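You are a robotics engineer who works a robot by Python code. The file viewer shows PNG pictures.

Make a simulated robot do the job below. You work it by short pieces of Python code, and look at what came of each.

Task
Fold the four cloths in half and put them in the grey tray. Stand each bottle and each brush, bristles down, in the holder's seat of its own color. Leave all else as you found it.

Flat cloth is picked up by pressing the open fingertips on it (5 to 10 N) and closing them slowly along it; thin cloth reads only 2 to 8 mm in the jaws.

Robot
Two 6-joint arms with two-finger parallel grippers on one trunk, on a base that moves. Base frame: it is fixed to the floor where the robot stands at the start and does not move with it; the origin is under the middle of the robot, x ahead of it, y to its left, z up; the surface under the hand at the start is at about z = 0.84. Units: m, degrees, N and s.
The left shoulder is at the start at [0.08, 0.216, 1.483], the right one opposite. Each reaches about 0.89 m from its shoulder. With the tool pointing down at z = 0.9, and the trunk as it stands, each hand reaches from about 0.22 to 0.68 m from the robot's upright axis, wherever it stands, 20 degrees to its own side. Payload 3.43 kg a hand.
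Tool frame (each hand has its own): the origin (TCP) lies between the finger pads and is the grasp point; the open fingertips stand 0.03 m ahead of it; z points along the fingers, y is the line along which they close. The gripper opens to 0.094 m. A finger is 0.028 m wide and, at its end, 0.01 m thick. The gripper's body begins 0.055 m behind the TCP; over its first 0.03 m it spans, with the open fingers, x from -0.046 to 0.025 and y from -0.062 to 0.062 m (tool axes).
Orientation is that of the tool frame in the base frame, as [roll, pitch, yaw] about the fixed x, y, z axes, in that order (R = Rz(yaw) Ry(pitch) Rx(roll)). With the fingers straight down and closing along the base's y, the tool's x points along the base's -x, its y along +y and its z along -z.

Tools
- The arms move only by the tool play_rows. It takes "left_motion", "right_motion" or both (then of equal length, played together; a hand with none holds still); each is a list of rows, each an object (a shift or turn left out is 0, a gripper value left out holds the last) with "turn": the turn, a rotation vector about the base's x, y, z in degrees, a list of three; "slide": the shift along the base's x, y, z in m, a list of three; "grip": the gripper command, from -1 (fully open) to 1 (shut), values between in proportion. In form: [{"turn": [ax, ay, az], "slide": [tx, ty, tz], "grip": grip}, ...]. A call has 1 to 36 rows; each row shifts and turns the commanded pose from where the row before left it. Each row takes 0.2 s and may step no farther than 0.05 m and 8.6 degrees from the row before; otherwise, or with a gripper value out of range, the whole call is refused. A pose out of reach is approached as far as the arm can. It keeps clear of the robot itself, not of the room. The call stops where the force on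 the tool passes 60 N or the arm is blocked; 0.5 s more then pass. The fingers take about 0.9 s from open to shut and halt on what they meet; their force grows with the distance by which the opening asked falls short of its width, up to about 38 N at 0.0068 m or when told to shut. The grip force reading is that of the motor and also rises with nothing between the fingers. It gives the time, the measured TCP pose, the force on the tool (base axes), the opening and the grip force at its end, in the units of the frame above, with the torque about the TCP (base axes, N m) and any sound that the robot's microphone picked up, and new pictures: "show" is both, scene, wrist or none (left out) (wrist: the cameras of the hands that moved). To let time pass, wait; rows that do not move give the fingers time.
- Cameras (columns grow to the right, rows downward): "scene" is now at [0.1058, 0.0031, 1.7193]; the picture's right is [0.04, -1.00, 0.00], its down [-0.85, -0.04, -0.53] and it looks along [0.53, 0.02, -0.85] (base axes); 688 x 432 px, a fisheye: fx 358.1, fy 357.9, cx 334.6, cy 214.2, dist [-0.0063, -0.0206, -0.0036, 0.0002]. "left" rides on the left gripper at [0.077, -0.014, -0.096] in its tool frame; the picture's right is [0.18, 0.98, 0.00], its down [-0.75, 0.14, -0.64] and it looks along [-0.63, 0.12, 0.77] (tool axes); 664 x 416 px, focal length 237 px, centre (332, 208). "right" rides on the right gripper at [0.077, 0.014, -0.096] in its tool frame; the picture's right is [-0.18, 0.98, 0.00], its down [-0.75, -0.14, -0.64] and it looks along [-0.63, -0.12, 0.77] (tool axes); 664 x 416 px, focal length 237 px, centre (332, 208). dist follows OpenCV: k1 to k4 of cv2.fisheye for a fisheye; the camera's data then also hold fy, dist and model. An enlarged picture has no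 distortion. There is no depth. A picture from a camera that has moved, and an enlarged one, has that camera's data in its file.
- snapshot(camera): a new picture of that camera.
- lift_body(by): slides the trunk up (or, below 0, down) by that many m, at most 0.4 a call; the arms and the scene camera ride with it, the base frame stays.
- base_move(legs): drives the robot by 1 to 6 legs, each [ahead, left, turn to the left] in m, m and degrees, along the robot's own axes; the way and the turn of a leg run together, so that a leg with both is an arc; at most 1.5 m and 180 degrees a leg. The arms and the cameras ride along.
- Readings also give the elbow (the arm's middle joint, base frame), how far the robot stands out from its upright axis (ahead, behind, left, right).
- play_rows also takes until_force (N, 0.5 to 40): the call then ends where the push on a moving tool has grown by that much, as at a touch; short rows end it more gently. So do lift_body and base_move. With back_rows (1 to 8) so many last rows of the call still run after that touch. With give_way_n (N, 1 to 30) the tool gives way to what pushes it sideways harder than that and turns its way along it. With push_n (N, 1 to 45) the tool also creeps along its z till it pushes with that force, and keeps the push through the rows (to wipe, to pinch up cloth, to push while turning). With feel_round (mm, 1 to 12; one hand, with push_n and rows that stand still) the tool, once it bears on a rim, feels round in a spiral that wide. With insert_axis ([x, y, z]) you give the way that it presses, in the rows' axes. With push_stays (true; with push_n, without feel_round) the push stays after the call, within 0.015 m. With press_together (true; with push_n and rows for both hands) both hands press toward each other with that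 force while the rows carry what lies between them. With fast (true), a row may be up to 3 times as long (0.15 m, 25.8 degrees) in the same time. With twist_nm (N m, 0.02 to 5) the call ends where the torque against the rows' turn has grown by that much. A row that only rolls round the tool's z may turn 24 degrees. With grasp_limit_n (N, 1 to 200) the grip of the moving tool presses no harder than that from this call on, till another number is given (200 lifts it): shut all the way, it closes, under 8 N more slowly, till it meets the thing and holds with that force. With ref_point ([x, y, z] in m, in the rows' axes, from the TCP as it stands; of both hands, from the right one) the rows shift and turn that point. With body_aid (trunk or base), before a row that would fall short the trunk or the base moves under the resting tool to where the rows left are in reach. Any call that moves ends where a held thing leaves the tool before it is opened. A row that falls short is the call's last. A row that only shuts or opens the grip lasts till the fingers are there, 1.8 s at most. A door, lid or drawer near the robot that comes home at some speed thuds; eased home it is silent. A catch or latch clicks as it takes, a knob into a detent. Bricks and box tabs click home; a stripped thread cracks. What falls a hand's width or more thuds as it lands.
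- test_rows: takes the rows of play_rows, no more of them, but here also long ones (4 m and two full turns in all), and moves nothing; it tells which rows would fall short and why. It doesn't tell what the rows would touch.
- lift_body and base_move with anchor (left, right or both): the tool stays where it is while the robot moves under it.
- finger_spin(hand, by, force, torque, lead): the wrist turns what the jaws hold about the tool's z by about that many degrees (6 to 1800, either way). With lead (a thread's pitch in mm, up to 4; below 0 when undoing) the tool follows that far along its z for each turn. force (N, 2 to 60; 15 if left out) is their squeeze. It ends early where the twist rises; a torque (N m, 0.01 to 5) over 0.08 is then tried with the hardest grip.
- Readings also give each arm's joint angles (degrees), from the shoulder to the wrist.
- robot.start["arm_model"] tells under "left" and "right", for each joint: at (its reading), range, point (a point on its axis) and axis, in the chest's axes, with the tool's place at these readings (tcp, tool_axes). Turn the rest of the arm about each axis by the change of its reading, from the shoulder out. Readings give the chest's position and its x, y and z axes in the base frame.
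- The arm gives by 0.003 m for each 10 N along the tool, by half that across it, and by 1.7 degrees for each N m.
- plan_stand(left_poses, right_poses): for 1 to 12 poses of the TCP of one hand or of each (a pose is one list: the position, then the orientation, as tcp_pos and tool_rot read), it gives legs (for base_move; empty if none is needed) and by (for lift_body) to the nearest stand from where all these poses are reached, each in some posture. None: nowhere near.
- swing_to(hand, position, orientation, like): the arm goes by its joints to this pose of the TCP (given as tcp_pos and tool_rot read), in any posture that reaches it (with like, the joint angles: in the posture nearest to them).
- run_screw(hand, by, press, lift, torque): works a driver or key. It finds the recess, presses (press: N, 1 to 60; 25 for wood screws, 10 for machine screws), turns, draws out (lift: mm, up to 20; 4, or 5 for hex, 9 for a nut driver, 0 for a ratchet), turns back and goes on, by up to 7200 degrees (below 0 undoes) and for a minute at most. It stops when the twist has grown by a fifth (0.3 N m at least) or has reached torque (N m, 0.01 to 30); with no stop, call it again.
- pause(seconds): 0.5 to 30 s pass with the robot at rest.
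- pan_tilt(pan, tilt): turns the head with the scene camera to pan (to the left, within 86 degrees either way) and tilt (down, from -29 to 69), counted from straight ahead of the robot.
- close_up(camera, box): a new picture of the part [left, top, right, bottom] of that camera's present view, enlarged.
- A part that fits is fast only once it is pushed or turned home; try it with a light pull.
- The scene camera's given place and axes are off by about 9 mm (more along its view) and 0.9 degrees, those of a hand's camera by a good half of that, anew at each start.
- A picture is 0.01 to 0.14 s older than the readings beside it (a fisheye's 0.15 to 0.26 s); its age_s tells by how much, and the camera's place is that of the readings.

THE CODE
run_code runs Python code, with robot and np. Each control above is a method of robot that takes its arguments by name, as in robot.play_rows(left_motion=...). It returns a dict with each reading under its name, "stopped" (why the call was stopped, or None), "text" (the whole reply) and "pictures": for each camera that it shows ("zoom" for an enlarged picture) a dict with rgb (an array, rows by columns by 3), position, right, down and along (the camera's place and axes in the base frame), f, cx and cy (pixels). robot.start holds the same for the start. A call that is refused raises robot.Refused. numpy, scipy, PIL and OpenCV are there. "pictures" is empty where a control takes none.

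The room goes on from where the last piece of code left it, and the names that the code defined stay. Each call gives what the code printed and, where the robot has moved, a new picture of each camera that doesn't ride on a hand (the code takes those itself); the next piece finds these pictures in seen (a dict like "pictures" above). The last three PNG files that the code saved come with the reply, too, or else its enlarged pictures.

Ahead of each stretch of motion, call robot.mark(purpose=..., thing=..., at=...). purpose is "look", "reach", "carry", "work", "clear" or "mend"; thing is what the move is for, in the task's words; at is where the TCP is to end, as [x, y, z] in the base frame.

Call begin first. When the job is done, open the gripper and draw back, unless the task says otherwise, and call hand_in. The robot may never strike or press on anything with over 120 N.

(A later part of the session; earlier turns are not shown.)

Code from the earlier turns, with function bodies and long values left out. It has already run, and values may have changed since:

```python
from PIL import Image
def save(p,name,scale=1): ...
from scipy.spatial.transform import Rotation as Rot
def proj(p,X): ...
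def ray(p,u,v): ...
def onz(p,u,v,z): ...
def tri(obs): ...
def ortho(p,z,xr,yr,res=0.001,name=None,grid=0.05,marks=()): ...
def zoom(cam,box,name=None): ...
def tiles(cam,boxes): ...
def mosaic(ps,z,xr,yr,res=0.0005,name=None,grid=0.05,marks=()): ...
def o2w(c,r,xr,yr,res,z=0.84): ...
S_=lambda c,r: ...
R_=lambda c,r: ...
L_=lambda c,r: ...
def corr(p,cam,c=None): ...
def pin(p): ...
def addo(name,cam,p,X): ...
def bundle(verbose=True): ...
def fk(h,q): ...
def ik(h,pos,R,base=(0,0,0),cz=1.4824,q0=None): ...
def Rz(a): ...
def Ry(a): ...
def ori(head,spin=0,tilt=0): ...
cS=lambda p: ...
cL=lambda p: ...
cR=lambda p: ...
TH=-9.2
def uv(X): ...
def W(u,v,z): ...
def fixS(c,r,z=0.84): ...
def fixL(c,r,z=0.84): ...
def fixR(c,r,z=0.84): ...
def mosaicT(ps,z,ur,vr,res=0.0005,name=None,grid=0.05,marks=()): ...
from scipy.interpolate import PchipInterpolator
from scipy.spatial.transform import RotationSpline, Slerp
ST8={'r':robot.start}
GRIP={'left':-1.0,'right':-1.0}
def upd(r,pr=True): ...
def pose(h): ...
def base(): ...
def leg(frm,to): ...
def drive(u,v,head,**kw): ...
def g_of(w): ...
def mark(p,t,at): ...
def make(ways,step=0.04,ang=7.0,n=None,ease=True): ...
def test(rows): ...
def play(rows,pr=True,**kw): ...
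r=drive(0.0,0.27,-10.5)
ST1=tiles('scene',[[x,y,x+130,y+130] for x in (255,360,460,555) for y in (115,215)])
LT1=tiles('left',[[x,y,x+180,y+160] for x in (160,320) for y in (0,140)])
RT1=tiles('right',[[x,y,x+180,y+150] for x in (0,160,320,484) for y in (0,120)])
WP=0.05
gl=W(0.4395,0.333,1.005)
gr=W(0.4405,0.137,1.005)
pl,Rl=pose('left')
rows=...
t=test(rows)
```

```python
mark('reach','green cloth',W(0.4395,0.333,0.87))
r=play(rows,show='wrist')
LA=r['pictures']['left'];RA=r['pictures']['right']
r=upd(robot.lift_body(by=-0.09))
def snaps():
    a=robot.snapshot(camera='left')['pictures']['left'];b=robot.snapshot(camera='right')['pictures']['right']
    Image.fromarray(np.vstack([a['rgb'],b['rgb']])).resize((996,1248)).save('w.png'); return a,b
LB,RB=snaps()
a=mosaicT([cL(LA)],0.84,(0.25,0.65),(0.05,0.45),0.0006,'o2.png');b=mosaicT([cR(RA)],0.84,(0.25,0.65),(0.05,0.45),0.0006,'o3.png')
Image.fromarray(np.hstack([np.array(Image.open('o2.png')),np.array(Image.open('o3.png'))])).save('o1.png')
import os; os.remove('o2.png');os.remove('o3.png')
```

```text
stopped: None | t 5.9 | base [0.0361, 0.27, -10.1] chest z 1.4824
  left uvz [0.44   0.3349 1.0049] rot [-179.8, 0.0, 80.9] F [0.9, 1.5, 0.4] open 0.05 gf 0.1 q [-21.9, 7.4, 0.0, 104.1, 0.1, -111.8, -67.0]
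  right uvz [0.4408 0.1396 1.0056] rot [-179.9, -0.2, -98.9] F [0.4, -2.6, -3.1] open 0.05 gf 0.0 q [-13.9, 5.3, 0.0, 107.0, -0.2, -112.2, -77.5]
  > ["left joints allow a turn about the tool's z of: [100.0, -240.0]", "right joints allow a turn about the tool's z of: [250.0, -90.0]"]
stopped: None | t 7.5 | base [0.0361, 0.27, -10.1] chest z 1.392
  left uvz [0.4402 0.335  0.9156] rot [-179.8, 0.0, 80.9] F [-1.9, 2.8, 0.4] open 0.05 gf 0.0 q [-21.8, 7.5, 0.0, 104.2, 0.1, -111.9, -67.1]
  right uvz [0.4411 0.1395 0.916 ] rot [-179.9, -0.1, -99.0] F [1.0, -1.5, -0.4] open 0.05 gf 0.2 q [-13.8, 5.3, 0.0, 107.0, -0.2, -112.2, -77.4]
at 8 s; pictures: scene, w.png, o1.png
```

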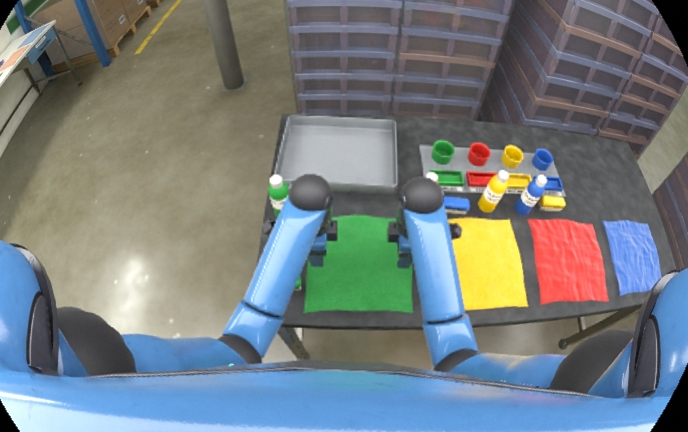

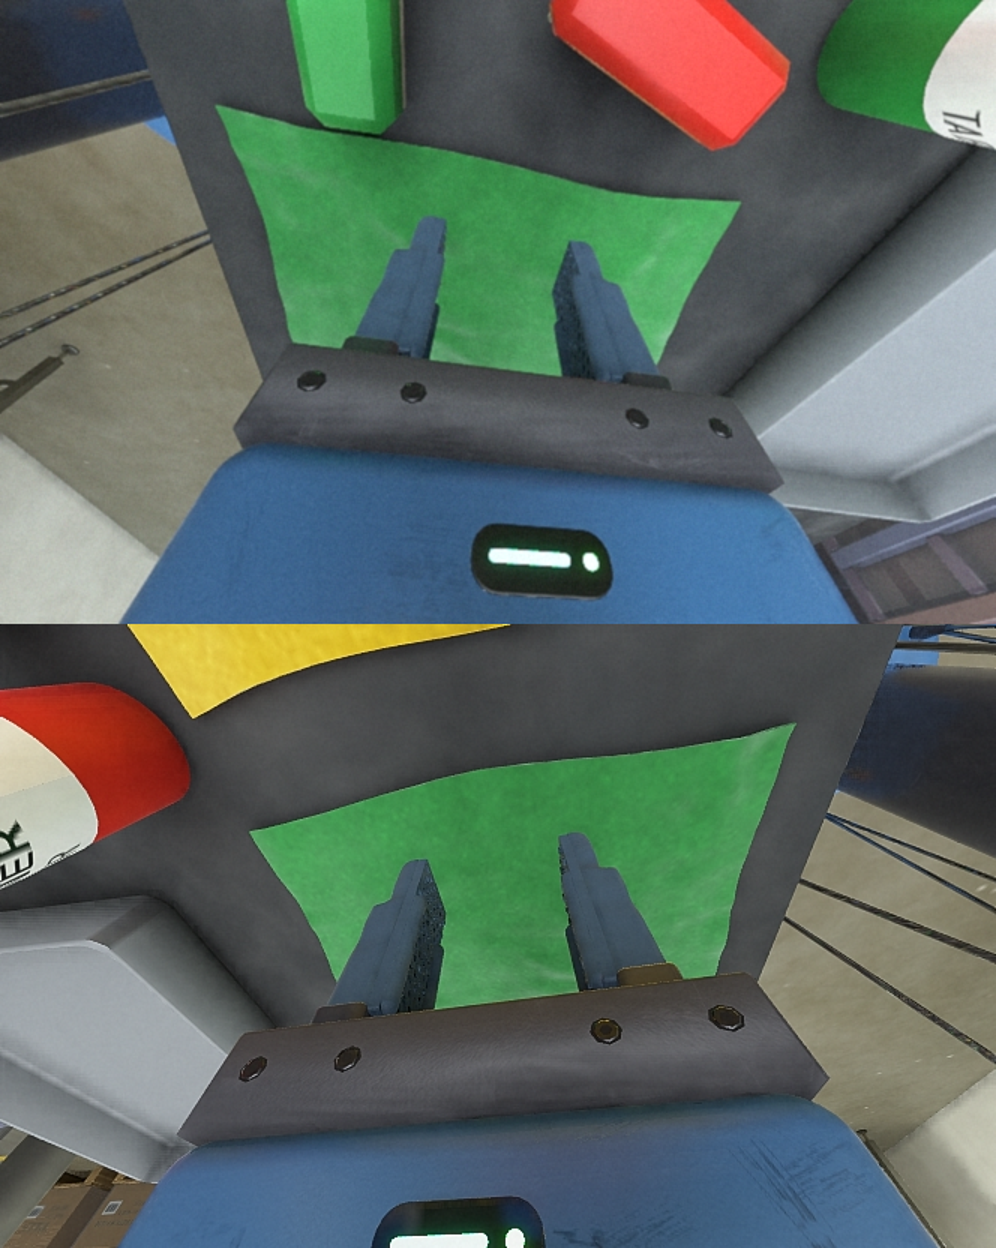

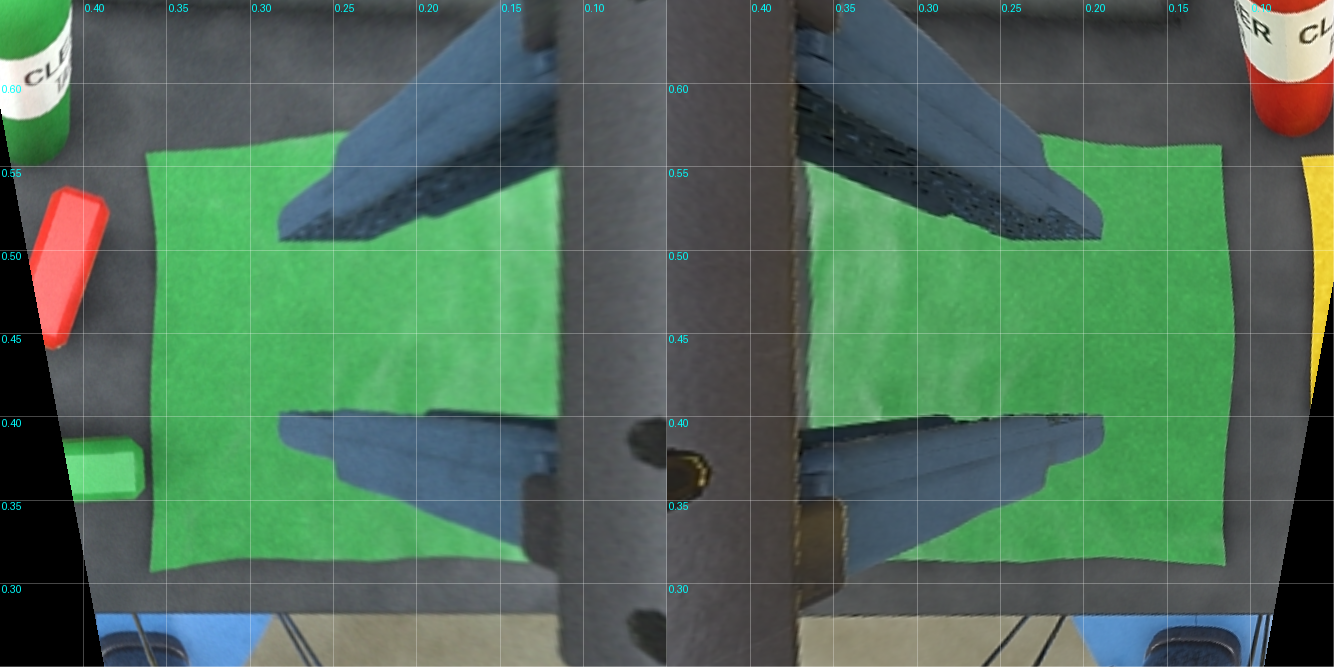

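```python
rows=make({'left':[(W(0.437,0.334,0.874),ori(TH,-90))],'right':[(W(0.438,0.137,0.874),ori(TH,90))]},step=0.025)
r=play(rows)
mark('work','green cloth',W(0.437,0.334,0.87))
g0=g_of(WP)
seq=[{'grip':g0}]*3
r=play({'left_motion':seq,'right_motion':seq},push_n=7)
a,b=snaps()
```

```text
stopped: None | t 8.8 | base [0.0361, 0.27, -10.1] chest z 1.392
  left uvz [0.4367 0.3341 0.8738] rot [-179.8, 0.0, 80.9] F [-0.5, 1.0, 1.2] open 0.05 gf 0.1 q [-22.1, 5.8, 0.0, 98.8, 0.1, -104.7, -66.8]
  right uvz [0.438  0.1371 0.8737] rot [180.0, -0.2, -99.5] F [-1.6, -0.5, -2.0] open 0.05 gf 0.1 q [-13.6, 3.5, 0.0, 101.5, -0.2, -105.0, -77.1]
  > ["left joints allow a turn about the tool's z of: [100.0, -240.0]", "right joints allow a turn about the tool's z of: [250.0, -90.0]"]
stopped: None | t 9.5 | base [0.0361, 0.27, -10.2] chest z 1.3923
  left uvz [0.4367 0.3341 0.8717] rot [180.0, 0.0, 80.9] F [-0.1, 1.7, 6.8] open 0.05 gf 0.2 q [-22.1, 5.7, 0.0, 98.3, 0.0, -104.1, -66.8]
  right uvz [0.4381 0.1372 0.8718] rot [-179.9, -0.3, -99.5] F [-3.1, -0.8, 7.9] open 0.05 gf 0.0 q [-13.6, 3.6, 0.0, 100.9, -0.3, -104.5, -77.2]
  > ["left joints allow a turn about the tool's z of: [100.0, -240.0]", "right joints allow a turn about the tool's z of: [250.0, -90.0]"]
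at 10 s; pictures: scene, w.png
```

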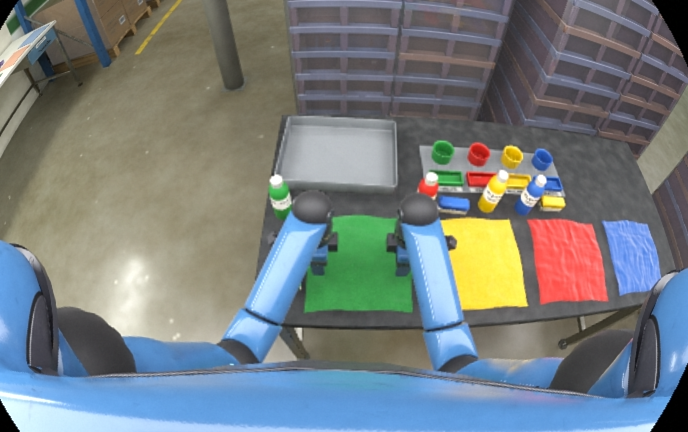

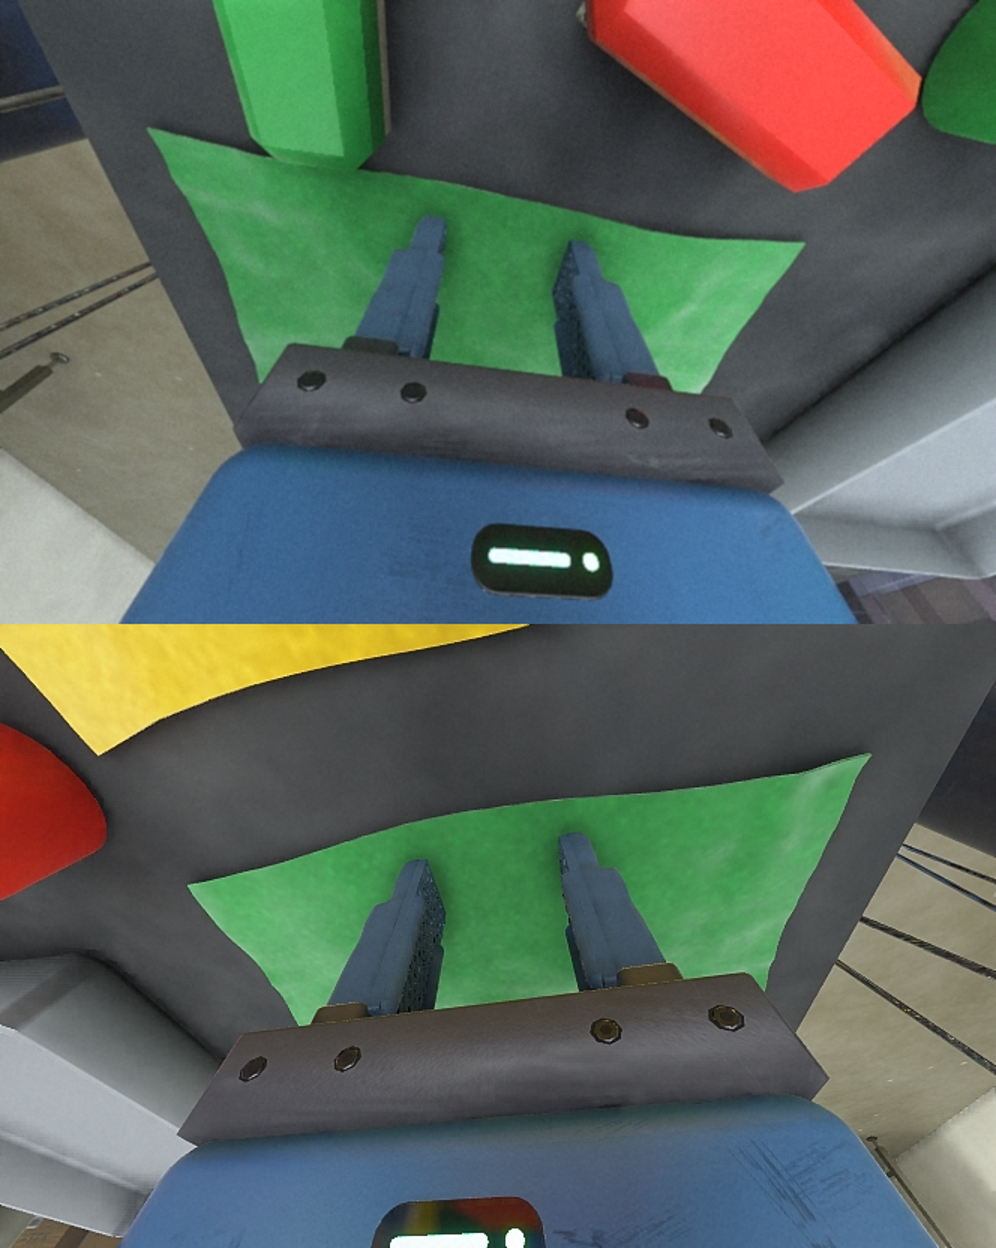

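```python
seq=[{'grip':float(g)} for g in np.linspace(g0,1,9)[1:]]+[{'grip':1.0}]
r=play({'left_motion':seq,'right_motion':seq},push_n=7)
a,b=snaps()
z=zoom('scene',[285,190,435,330],'z1.png')
```

```text
stopped: None | t 13.5 | base [0.0361, 0.27, -10.1] chest z 1.392
  left uvz [0.4365 0.334  0.8716] rot [179.9, -0.1, 80.5] F [0.6, 1.7, 8.1] open 0.0025 gf 38.3 q [-22.2, 5.7, 0.0, 98.4, -0.1, -104.0, -67.1]
  right uvz [0.4371 0.1371 0.8719] rot [-179.9, 0.1, -99.6] F [-2.2, -0.8, 7.4] open 0.0025 gf 37.5 q [-13.4, 3.3, 0.0, 101.2, 0.1, -104.5, -77.1]
  > ["left joints allow a turn about the tool's z of: [100.0, -240.0]", "right joints allow a turn about the tool's z of: [250.0, -90.0]"]
at 14 s; pictures: scene, w.png, z1.png
```

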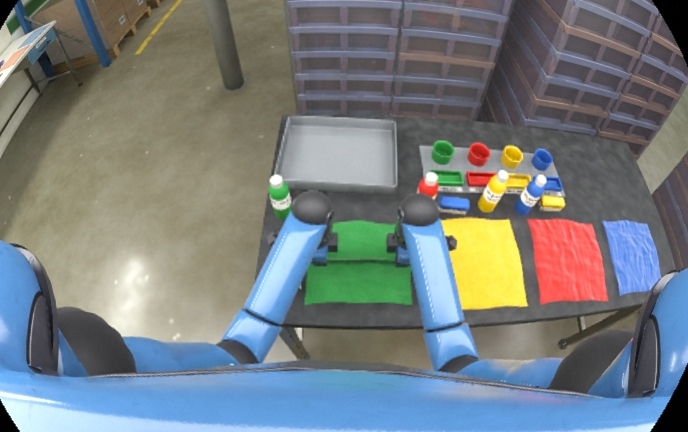

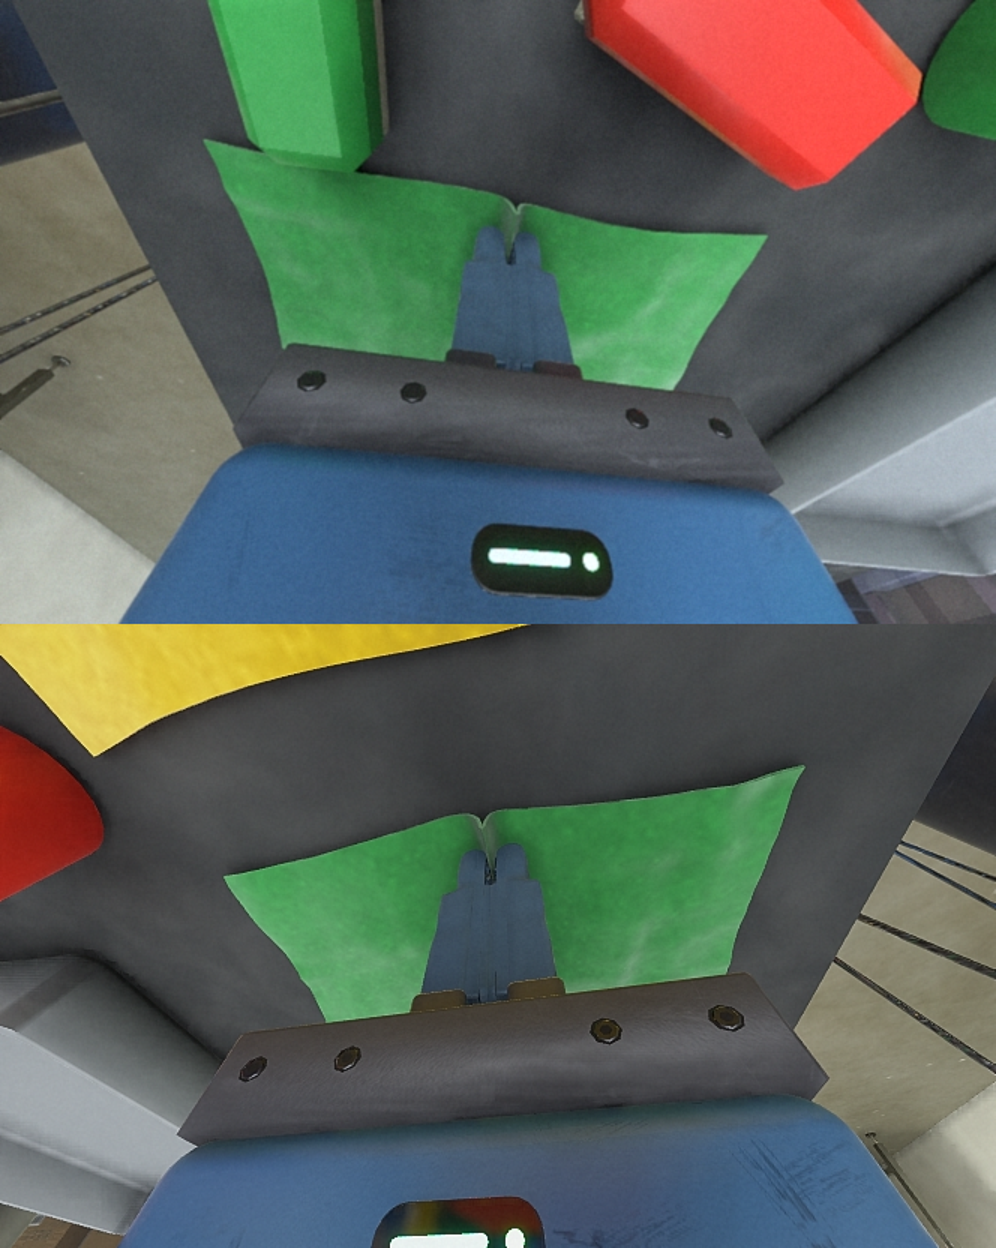

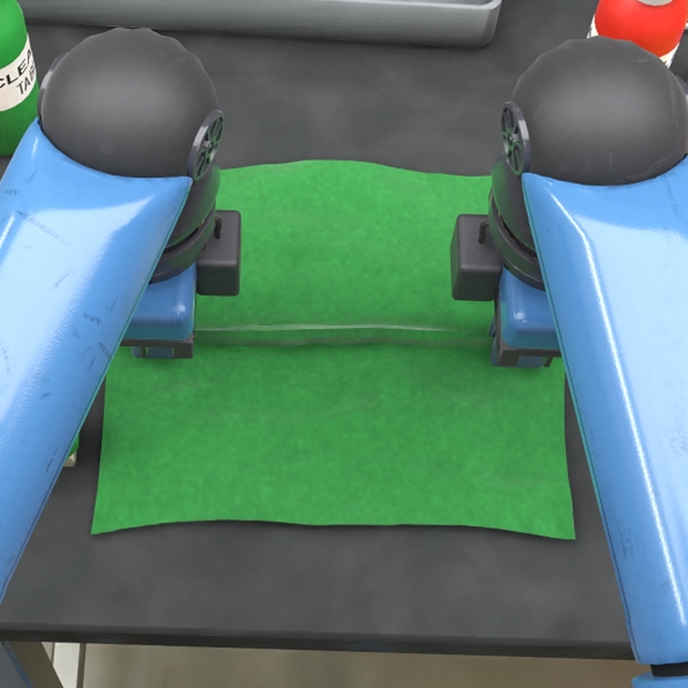

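```python
SEP=[0.197]
def pair(u,v,zt,tilt,head=TH,g=None):
    c=W(u,v,zt); side=Rz(head)[:,1]*SEP[0]/2
    Rl=ori(head,-90,tilt); Rr=ori(head,90,tilt)
    return (c+side-0.03*Rl[:,2],Rl,g),(c-side-0.03*Rr[:,2],Rr,g)
def ways2(lst):
    ps=[pair(*a) for a in lst]; return {'left':[p[0] for p in ps],'right':[p[1] for p in ps]}
def tips():
    o=[]
    for h in('left','right'):
        p,R=pose(h); o.append(uv(p+0.03*R[:,2]))
    return np.array(o)
c=tips().mean(0); print(c)
rows=make(ways2([(c[0],c[1],0.875,2),(c[0]+0.005,c[1],0.95,15),(0.485,c[1]+0.01,1.02,30)]),step=0.03,ang=6)
t=test(rows)
if t['every row is in reach']:
    mark('work','green cloth',pair(0.485,c[1]+0.01,1.02,30)[0][0])
    r=play(rows)
    a,b=snaps()
    z=zoom('scene',[285,150,435,300],'z1.png')
```

```text
[0.4369 0.2356 0.8418]
9 rows: every row is in reach
at 14 s; pictures: scene
```

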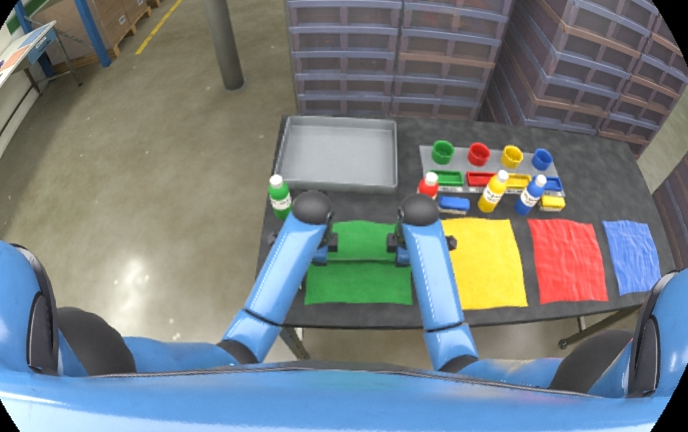

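```python
print(repr(t['every row is in reach']))
def ok(rows):
    t=robot.test_rows(**rows); good=t['text'].strip().startswith('every row is in reach')
    if not good: print('TEST:',t['text'])
    return good
mark('work','green cloth',pair(0.485,c[1]+0.01,1.02,30)[0][0])
r=play(rows)
print(tips())
a,b=snaps()
z=zoom('scene',[285,150,435,300],'z1.png')
```

```text
''
stopped: None | t 15.7 | base [0.0361, 0.27, -10.1] chest z 1.392
  left uvz [0.4708 0.3446 1.0432] rot [150.2, 0.3, 80.7] F [-0.7, 2.8, -1.0] open 0.0022 gf 38.4 q [-25.0, 4.3, 0.0, 128.4, -12.7, -105.0, -70.3]
  right uvz [0.4707 0.1471 1.0439] rot [-150.1, 0.0, -99.0] F [0.1, -2.1, -0.8] open 0.0025 gf 37.9 q [-18.0, 2.5, 0.0, 130.6, -8.6, -104.1, -77.4]
  > ["left joints allow a turn about the tool's z of: [100.0, -240.0]", "right joints allow a turn about the tool's z of: [250.0, -90.0]"]
[[0.4857 0.3444 1.0172]
 [0.4857 0.1471 1.0179]]
at 18 s; pictures: scene, w.png, z1.png
```

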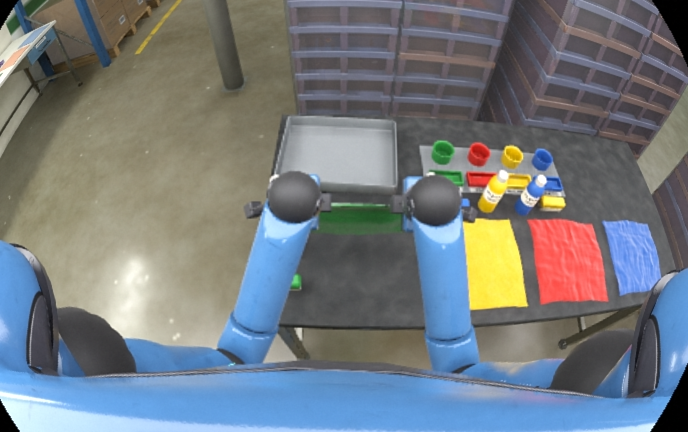

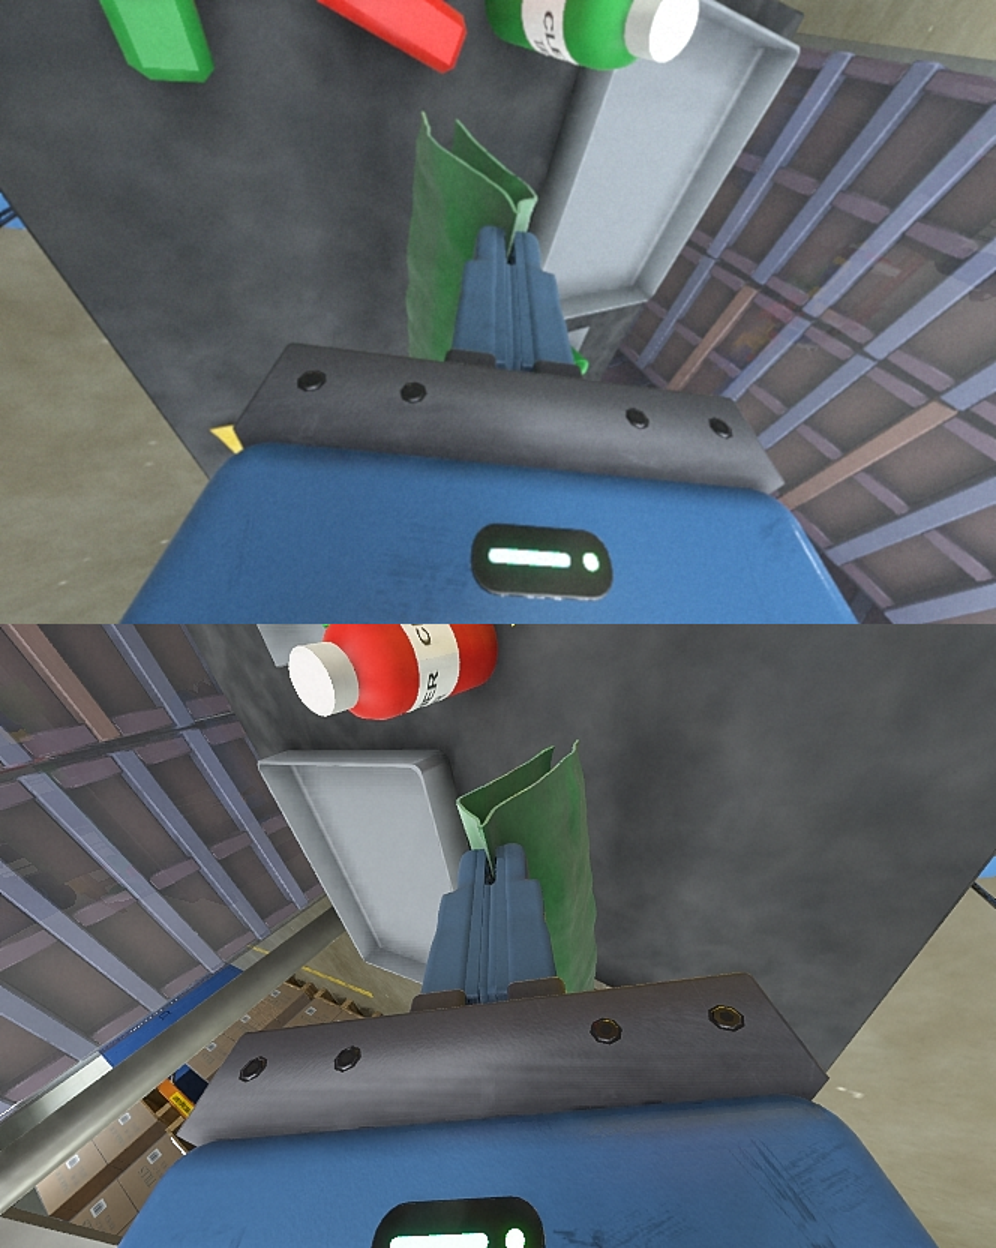

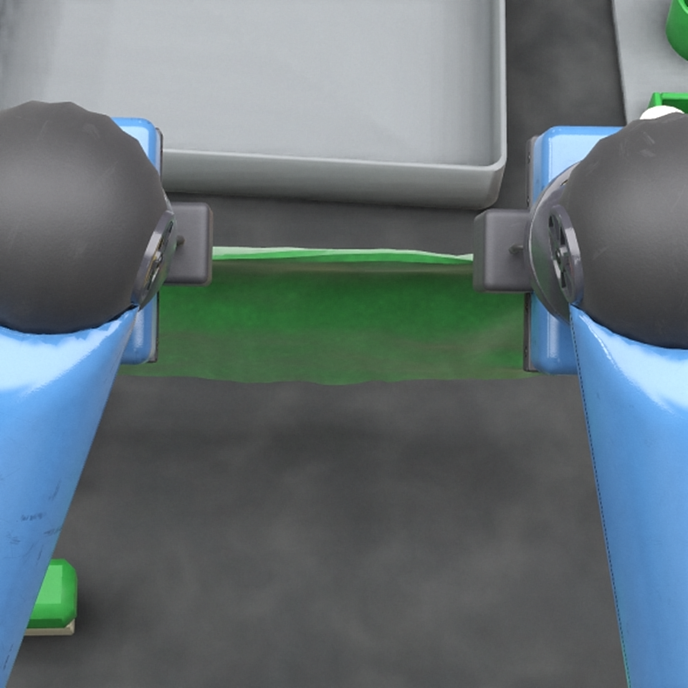

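```python
HT=-11.5
def tray(s,t=0):  # table uv of tray point
    d=Rz(HT-TH)@np.array([s,t,0]); return 0.766+d[0],0.294+d[1]
BOT={'green':W(0.578,0.4335,0)[:2],'red':W(0.5952,0.0736,0)[:2],'yellow':np.array([0.5858,-0.2132]),'blue':W(0.606,-0.232,0)[:2]}
def hand_pts(h,w=0.094):
    P=[]
    def box(x,y,z,n=(4,5,3)):
        for a in np.linspace(*x,n[0]):
            for b in np.linspace(*y,n[1]):
                for c in np.linspace(*z,n[2]): P.append((a,b,c,0))
    box((-0.046,0.025),(-0.062,0.062),(-0.085,-0.055),(5,9,3))
    box((-0.05,0.03),(-0.05,0.05),(-0.12,-0.085),(5,7,3))
    box((-0.068,-0.03),(-0.025,0.025),(-0.17,-0.11))
    for s in(-1,1):
        box((-0.014,0.014),(s*w/2,s*(w/2+0.010)),(0.015,0.03),(2,2,2)); box((-0.014,0.014),(s*w/2,s*(w/2+0.018)),(-0.055,0.015),(2,2,6))
    sy=-0.014 if h=='left' else 0.014
    P+= [(0.077,sy,-0.096,0.024),(0.055,sy,-0.12,0.015),(0,0,-0.14,0.04),(0,0,-0.17,0.045),(0,0,-0.205,0.055)]
    return np.array(P)
def bottle_d(X,c):
    r=np.linalg.norm(X[:,:2]-c,axis=1); z=X[:,2]
    d1=np.hypot(np.maximum(r-0.025,0),np.maximum(z-0.955,0)); d2=np.hypot(np.maximum(r-0.015,0),np.maximum(z-0.983,0))
    return np.minimum(d1,d2)
def tray_d(X):
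    L=(X-W(0.766,0.294,0))@Rz(HT); a=np.abs(L[:,0])-0.121;b=np.abs(L[:,1])-0.162
    d=np.where((a>0)|(b>0),np.hypot(np.maximum(a,0),np.maximum(b,0)),-np.maximum(a,b))
    return np.hypot(np.maximum(d-0.003,0),np.maximum(X[:,2]-0.888,0))
def clear(tr=None,w=0.094,skip=()):
    tr=tr or ST8['traj']
    for h,(P,R) in tr.items():
        H=hand_pts(h,w); res={}
        for i in range(len(P)):
            X=H[:,:3]@R[i].T+P[i]
            ds={k:(bottle_d(X,c)-H[:,3]).min() for k,c in BOT.items() if k not in skip}; ds['tray']=(tray_d(X)-H[:,3]).min(); ds['table']=(X[:,2]-H[:,3]).min()-0.84
            for k,d in ds.items():
                if k not in res or d<res[k][0]: res[k]=(round(d,3),i)
        print(h,{k:(float(v[0]),v[1]) for k,v in res.items() if v[0]<0.05})
def T(s,z,tilt,t=-0.004,g=None): return (*tray(s,t),z,tilt,HT,g)
way1=[(0.60,0.28,1.035,36,-10.5),T(0.02,1.02,44),T(0.085,0.985,48),T(0.085,0.955,47)]
way2=[T(0.062,0.935,43),T(0.025,0.908,34),T(-0.012,0.877,23),T(-0.04,0.856,15)]
rows=make(ways2(way1+way2),step=0.03,ang=6); print(len(rows['left_motion']),ok(rows)); clear(w=0.003)
```

```text
22 True
left {'green': (0.04, 22), 'tray': (0.034, 22), 'table': (0.013, 22)}
right {'red': (0.043, 22), 'tray': (0.034, 22), 'table': (0.013, 22)}
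at 18 s; pictures: scene
```

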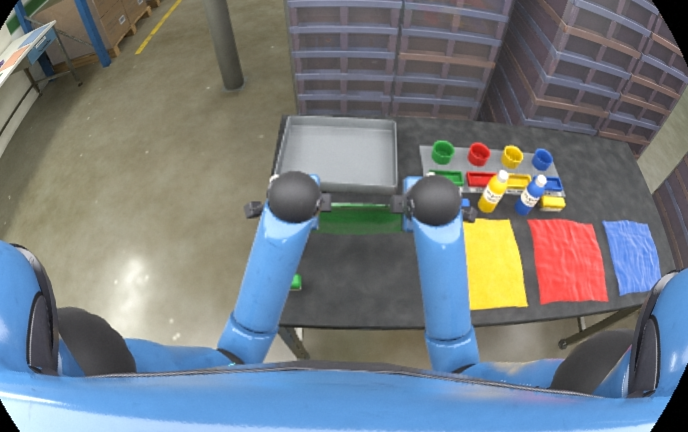

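```python
way1=[(0.60,0.262,1.03,36,-10.5),T(0.02,1.015,44),T(0.078,0.99,47),T(0.085,0.958,47)]
rows=make(ways2(way1),step=0.032,ang=6)
if ok(rows):
    mark('carry','green cloth',pair(*way2[-1])[0][0])
    r=play(rows); print(tips())
    a,b=snaps()
    z=zoom('scene',[270,90,410,220],'z1.png')
```

```text
stopped: None | t 21.1 | base [0.036, 0.27, -10.1] chest z 1.392
  left uvz [0.8326 0.3857 0.9785] rot [132.9, -0.2, 78.9] F [1.4, 2.9, 0.7] open 0.0025 gf 38.3 q [-8.2, 49.0, 0.0, 36.2, -8.8, -38.6, -78.3]
  right uvz [0.825  0.1889 0.9779] rot [-133.1, -0.1, -101.5] F [0.4, -3.5, -1.4] open 0.0025 gf 37.7 q [-14.0, 52.6, 0.0, 28.9, -18.7, -37.2, -64.4]
  > ["left joints allow a turn about the tool's z of: [90.0, -250.0]", "right joints allow a turn about the tool's z of: [230.0, -100.0]"]
[[0.8546 0.385  0.9581]
 [0.8469 0.188  0.9574]]
at 23 s; pictures: scene, w.png, z1.png
```

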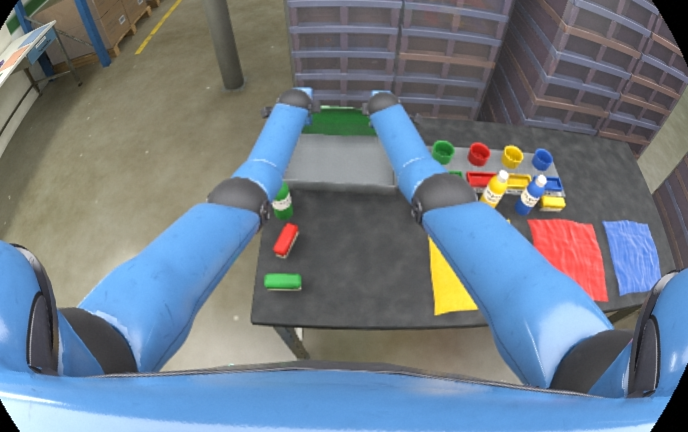

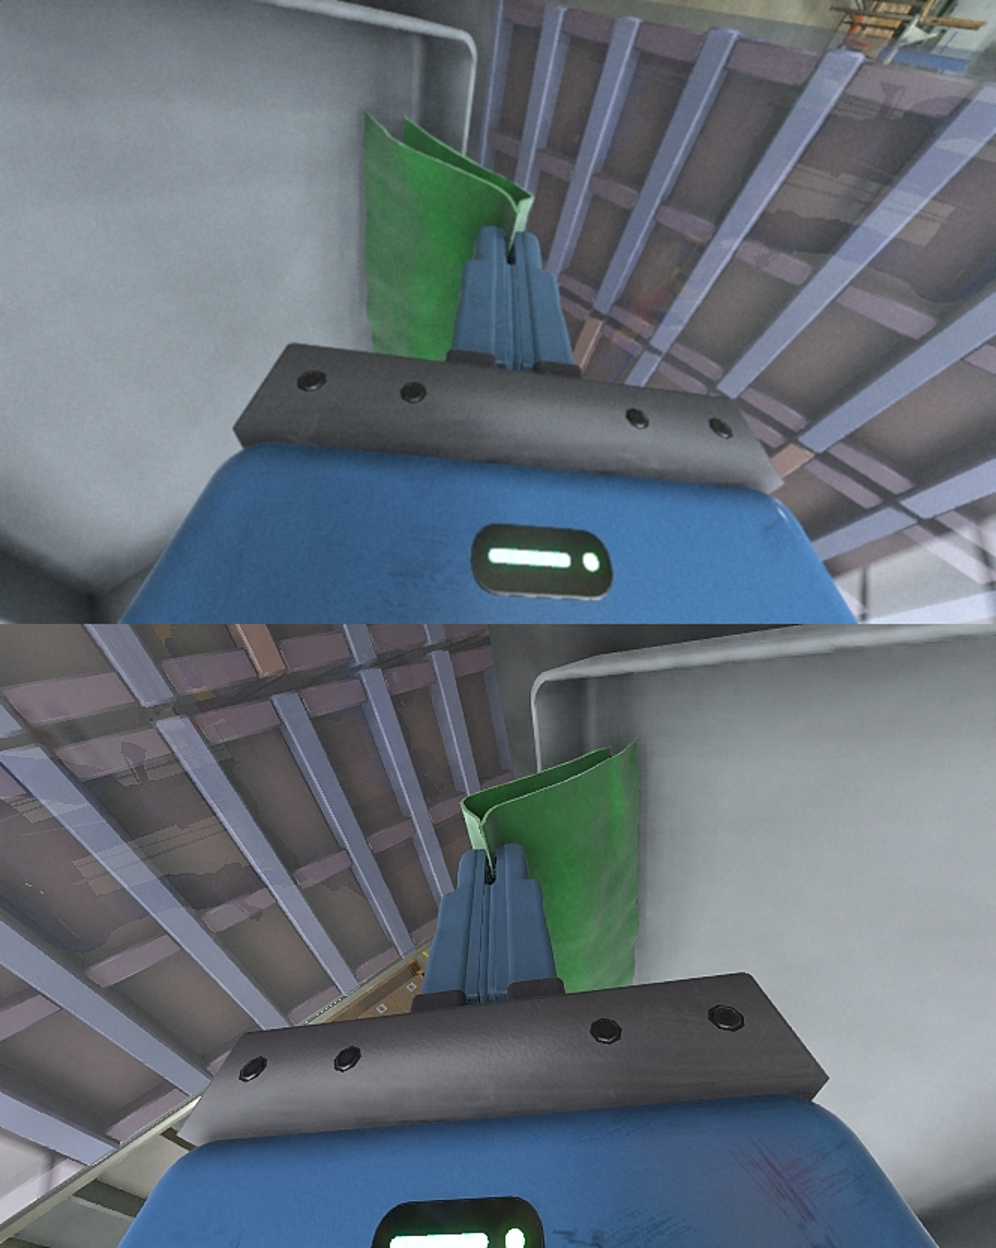

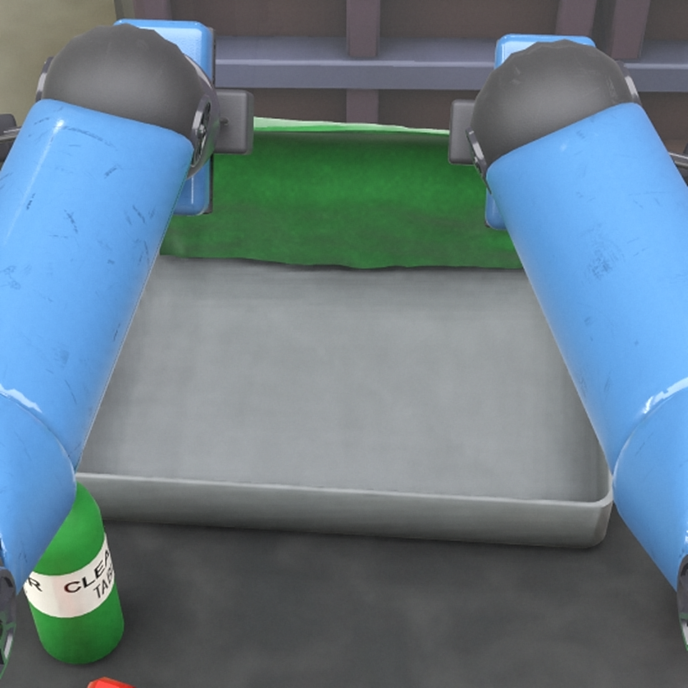

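```python
way2=[T(0.058,0.937,43),T(0.022,0.908,34),T(-0.014,0.877,23),T(-0.04,0.857,15)]
rows=make(ways2(way2),step=0.018,ang=4)
if ok(rows):
    r=play(rows); print(tips())
    a,b=snaps()
    z=zoom('scene',[270,90,410,220],'z1.png')
```

```text
stopped: None | t 25.3 | base [0.0361, 0.27, -10.1] chest z 1.392
  left uvz [0.7223 0.3902 0.8857] rot [164.9, 0.2, 78.5] F [0.5, 1.2, -0.3] open 0.0022 gf 37.8 q [-8.1, 46.8, 0.0, 34.2, -1.7, -65.9, -82.7]
  right uvz [0.7146 0.1932 0.8861] rot [-164.9, 0.1, -101.3] F [-0.3, -2.2, -2.7] open 0.0022 gf 37.8 q [-14.2, 50.6, 0.0, 26.7, -4.4, -62.7, -73.0]
  > ["left joints allow a turn about the tool's z of: [90.0, -250.0]", "right joints allow a turn about the tool's z of: [240.0, -100.0]"]
[[0.7301 0.3898 0.8567]
 [0.7224 0.193  0.8571]]
at 25 s; pictures: scene, w.png, z1.png
```

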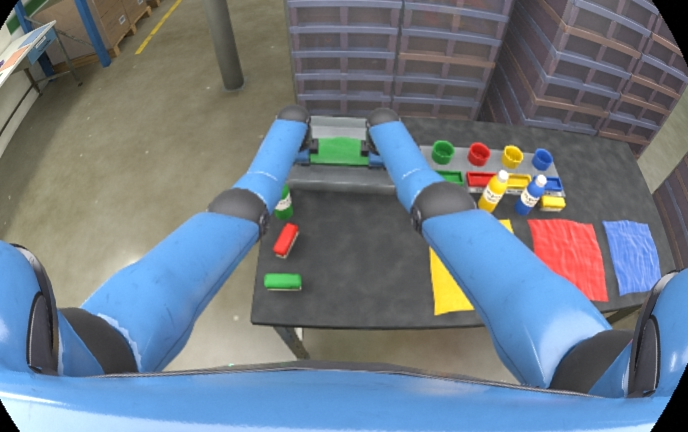

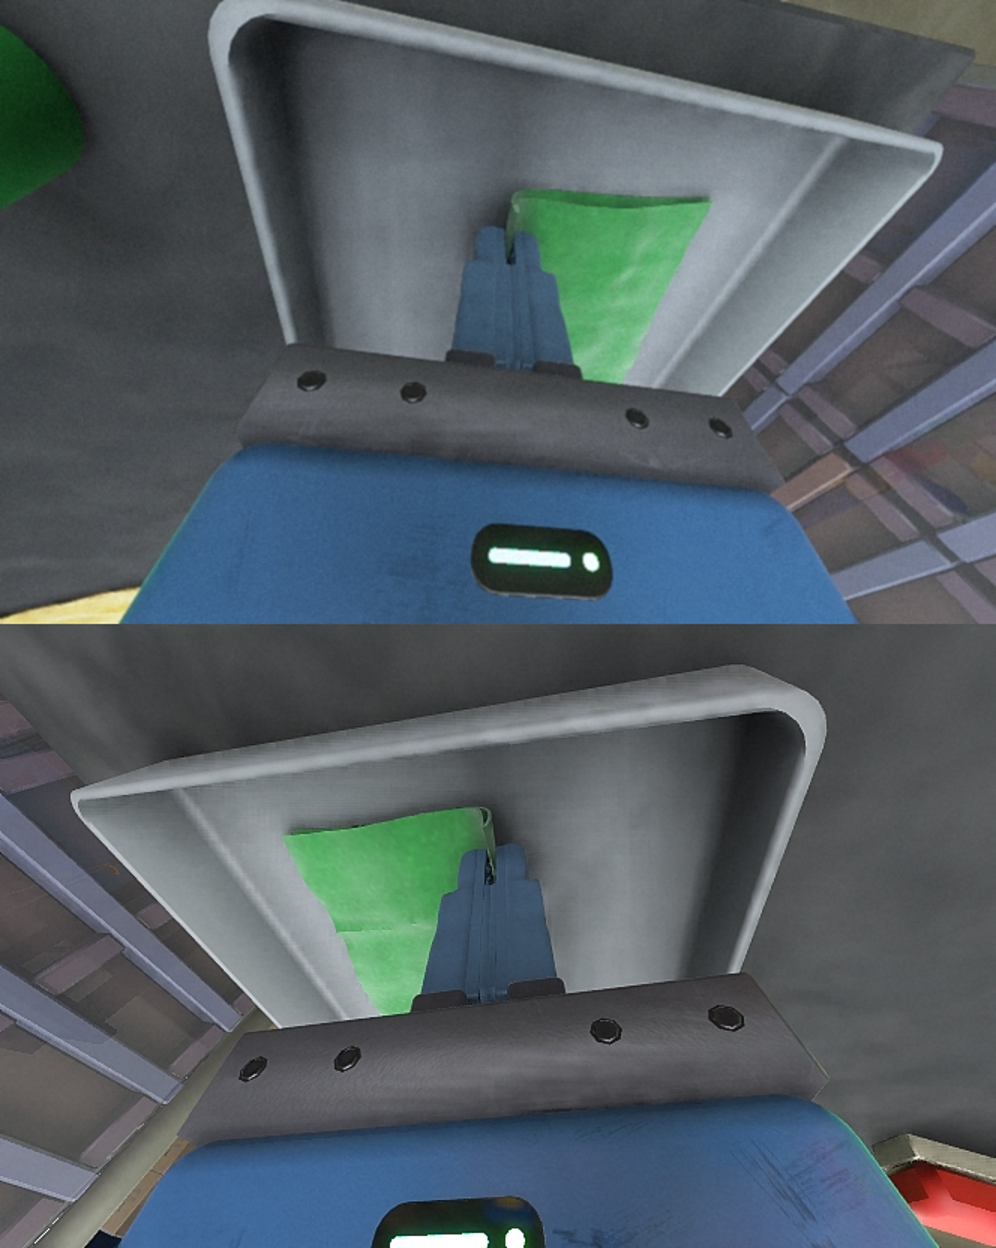

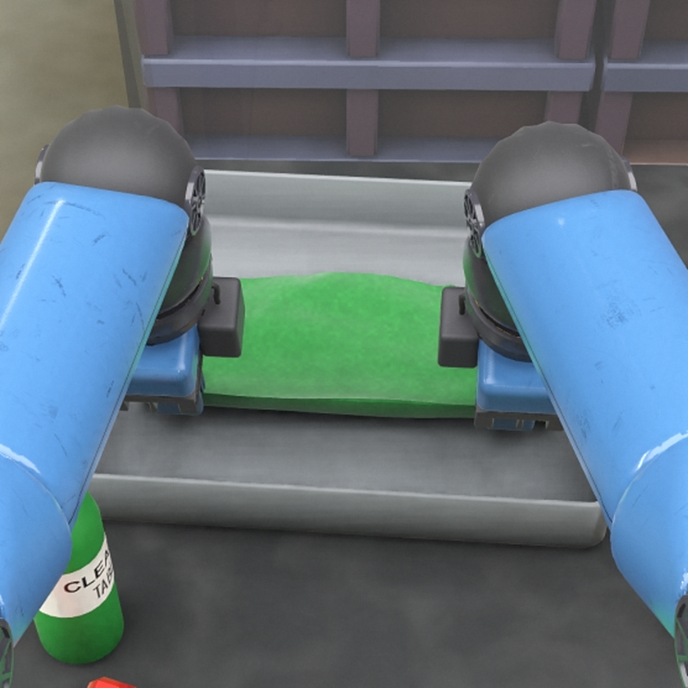

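```python
gO=g_of(0.03)
rel=[T(-0.053,0.859,15,g=gO)]
mark('clear','green cloth',pair(0.47,0.27,0.97,18)[0][0])
rows=make(ways2(rel),n=3,ease=False)
for k in rows: rows[k].append({'grip':gO})
r=play(rows,pr=False)
up=[T(-0.062,0.89,16,g=gO),T(-0.07,0.97,24,g=g_of(WP)),(0.60,0.272,1.015,28,-10.5,g_of(WP)),(0.50,0.268,1.0,24,-10,g_of(WP)),(0.455,0.268,0.96,15,TH,g_of(WP))]
rows=make(ways2(up),step=0.04); clear(w=0.05)
if ok(rows):
    r=play(rows)
    z=zoom('scene',[270,90,410,220],'z1.png')
    mosaicT([cS(z)],0.847,(0.6,0.95),(0.1,0.5),0.0005,'o1.png');
```

```text
left {'green': (0.025, 1), 'tray': (0.011, 1), 'table': (0.01, 0)}
right {'red': (0.033, 0), 'tray': (0.011, 1), 'table': (0.01, 0)}
stopped: None | t 29.5 | base [0.0361, 0.27, -10.1] chest z 1.392
  left uvz [0.447  0.3661 0.9891] rot [165.0, -0.2, 80.7] F [1.4, 1.2, 0.4] open 0.05 gf 0.1 q [-20.1, 3.3, 0.0, 122.3, -5.9, -111.5, -71.9]
  right uvz [0.4466 0.169  0.9893] rot [-165.0, -0.3, -99.2] F [1.6, -3.5, -0.6] open 0.0505 gf 0.0 q [-20.5, 3.9, 0.0, 121.7, -5.6, -111.3, -73.1]
  > ["left joints allow a turn about the tool's z of: [100.0, -240.0]", "right joints allow a turn about the tool's z of: [240.0, -90.0]"]
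at 29 s; pictures: scene, z1.png, o1.png
```

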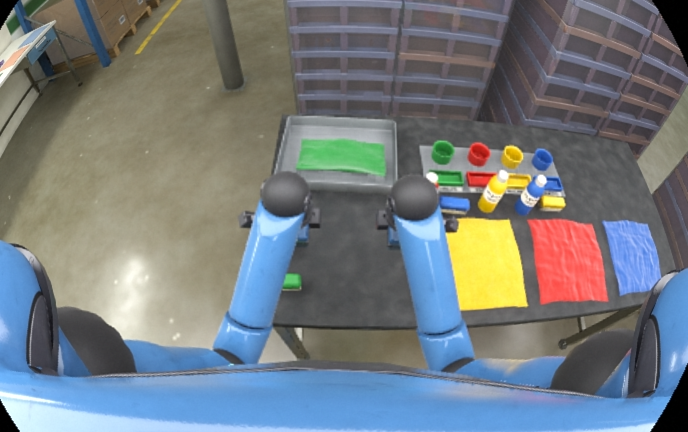

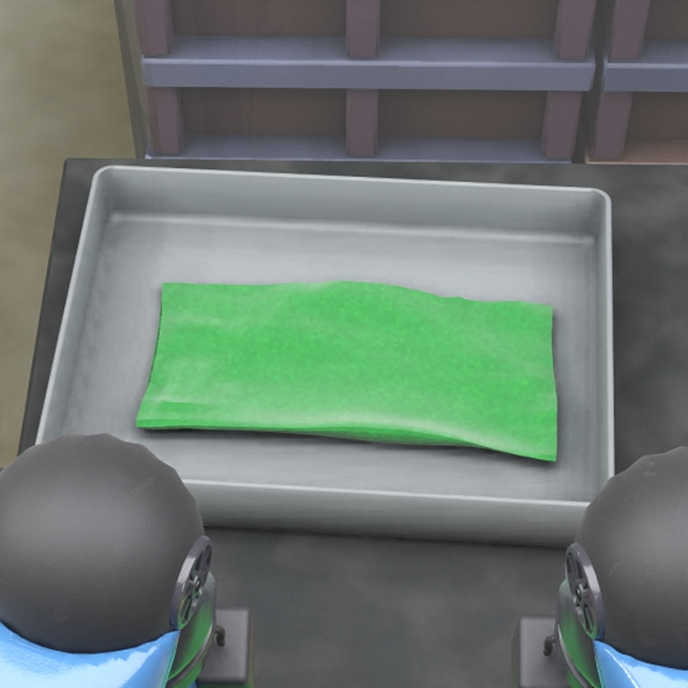

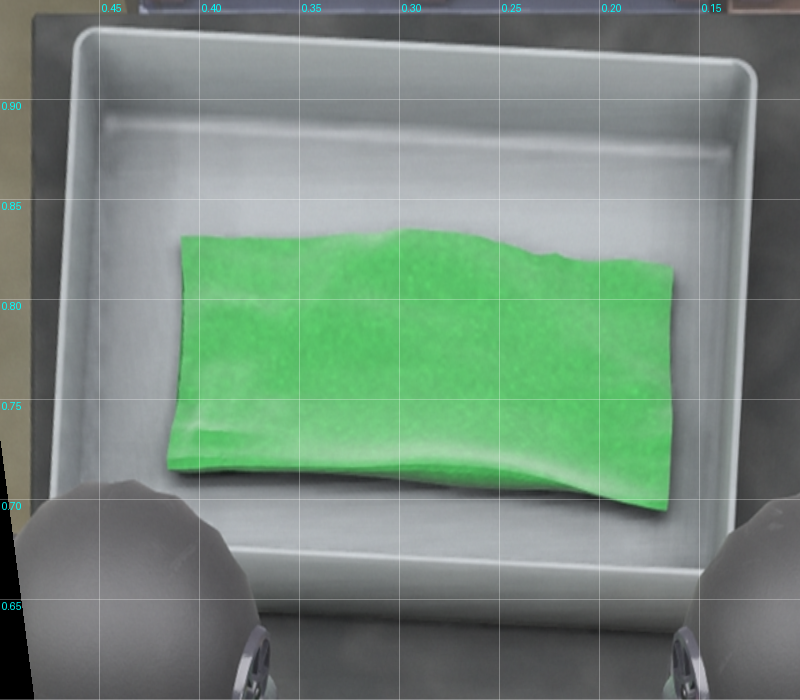

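```python
mark('reach','yellow cloth',W(0.44,0.035,0.872))
r=drive(-0.003,-0.06,-9.6)
def both_maps(vc,z=0.841):
    a,b=snaps()
    ims=[]
    for p in (cL(a),cR(b)):
        mosaicT([p],z,(0.27,0.62),(vc-0.18,vc+0.18),0.0005,'o1.png'); ims.append(np.array(Image.open('o1.png')))
    Image.fromarray(np.hstack(ims)).save('o1.png'); os.remove('w.png'); return a,b
a,b=both_maps(-0.06)
```

```text
stopped: None | t 32.4 | base [-0.0102, -0.0689, -10.1] chest z 1.392
  left uvz [0.4505 0.025  0.9892] rot [165.0, -0.2, 80.8] F [-0.5, 1.0, -0.3] open 0.05 gf 0.1 q [-20.0, 3.3, 0.0, 122.3, -5.8, -111.5, -72.0]
  right uvz [ 0.451  -0.1722  0.9889] rot [-165.0, -0.2, -99.1] F [-0.2, -1.3, -1.1] open 0.0505 gf 0.1 q [-20.5, 3.9, 0.0, 121.5, -5.6, -111.3, -73.1]
at 32 s; pictures: scene, o1.png
```

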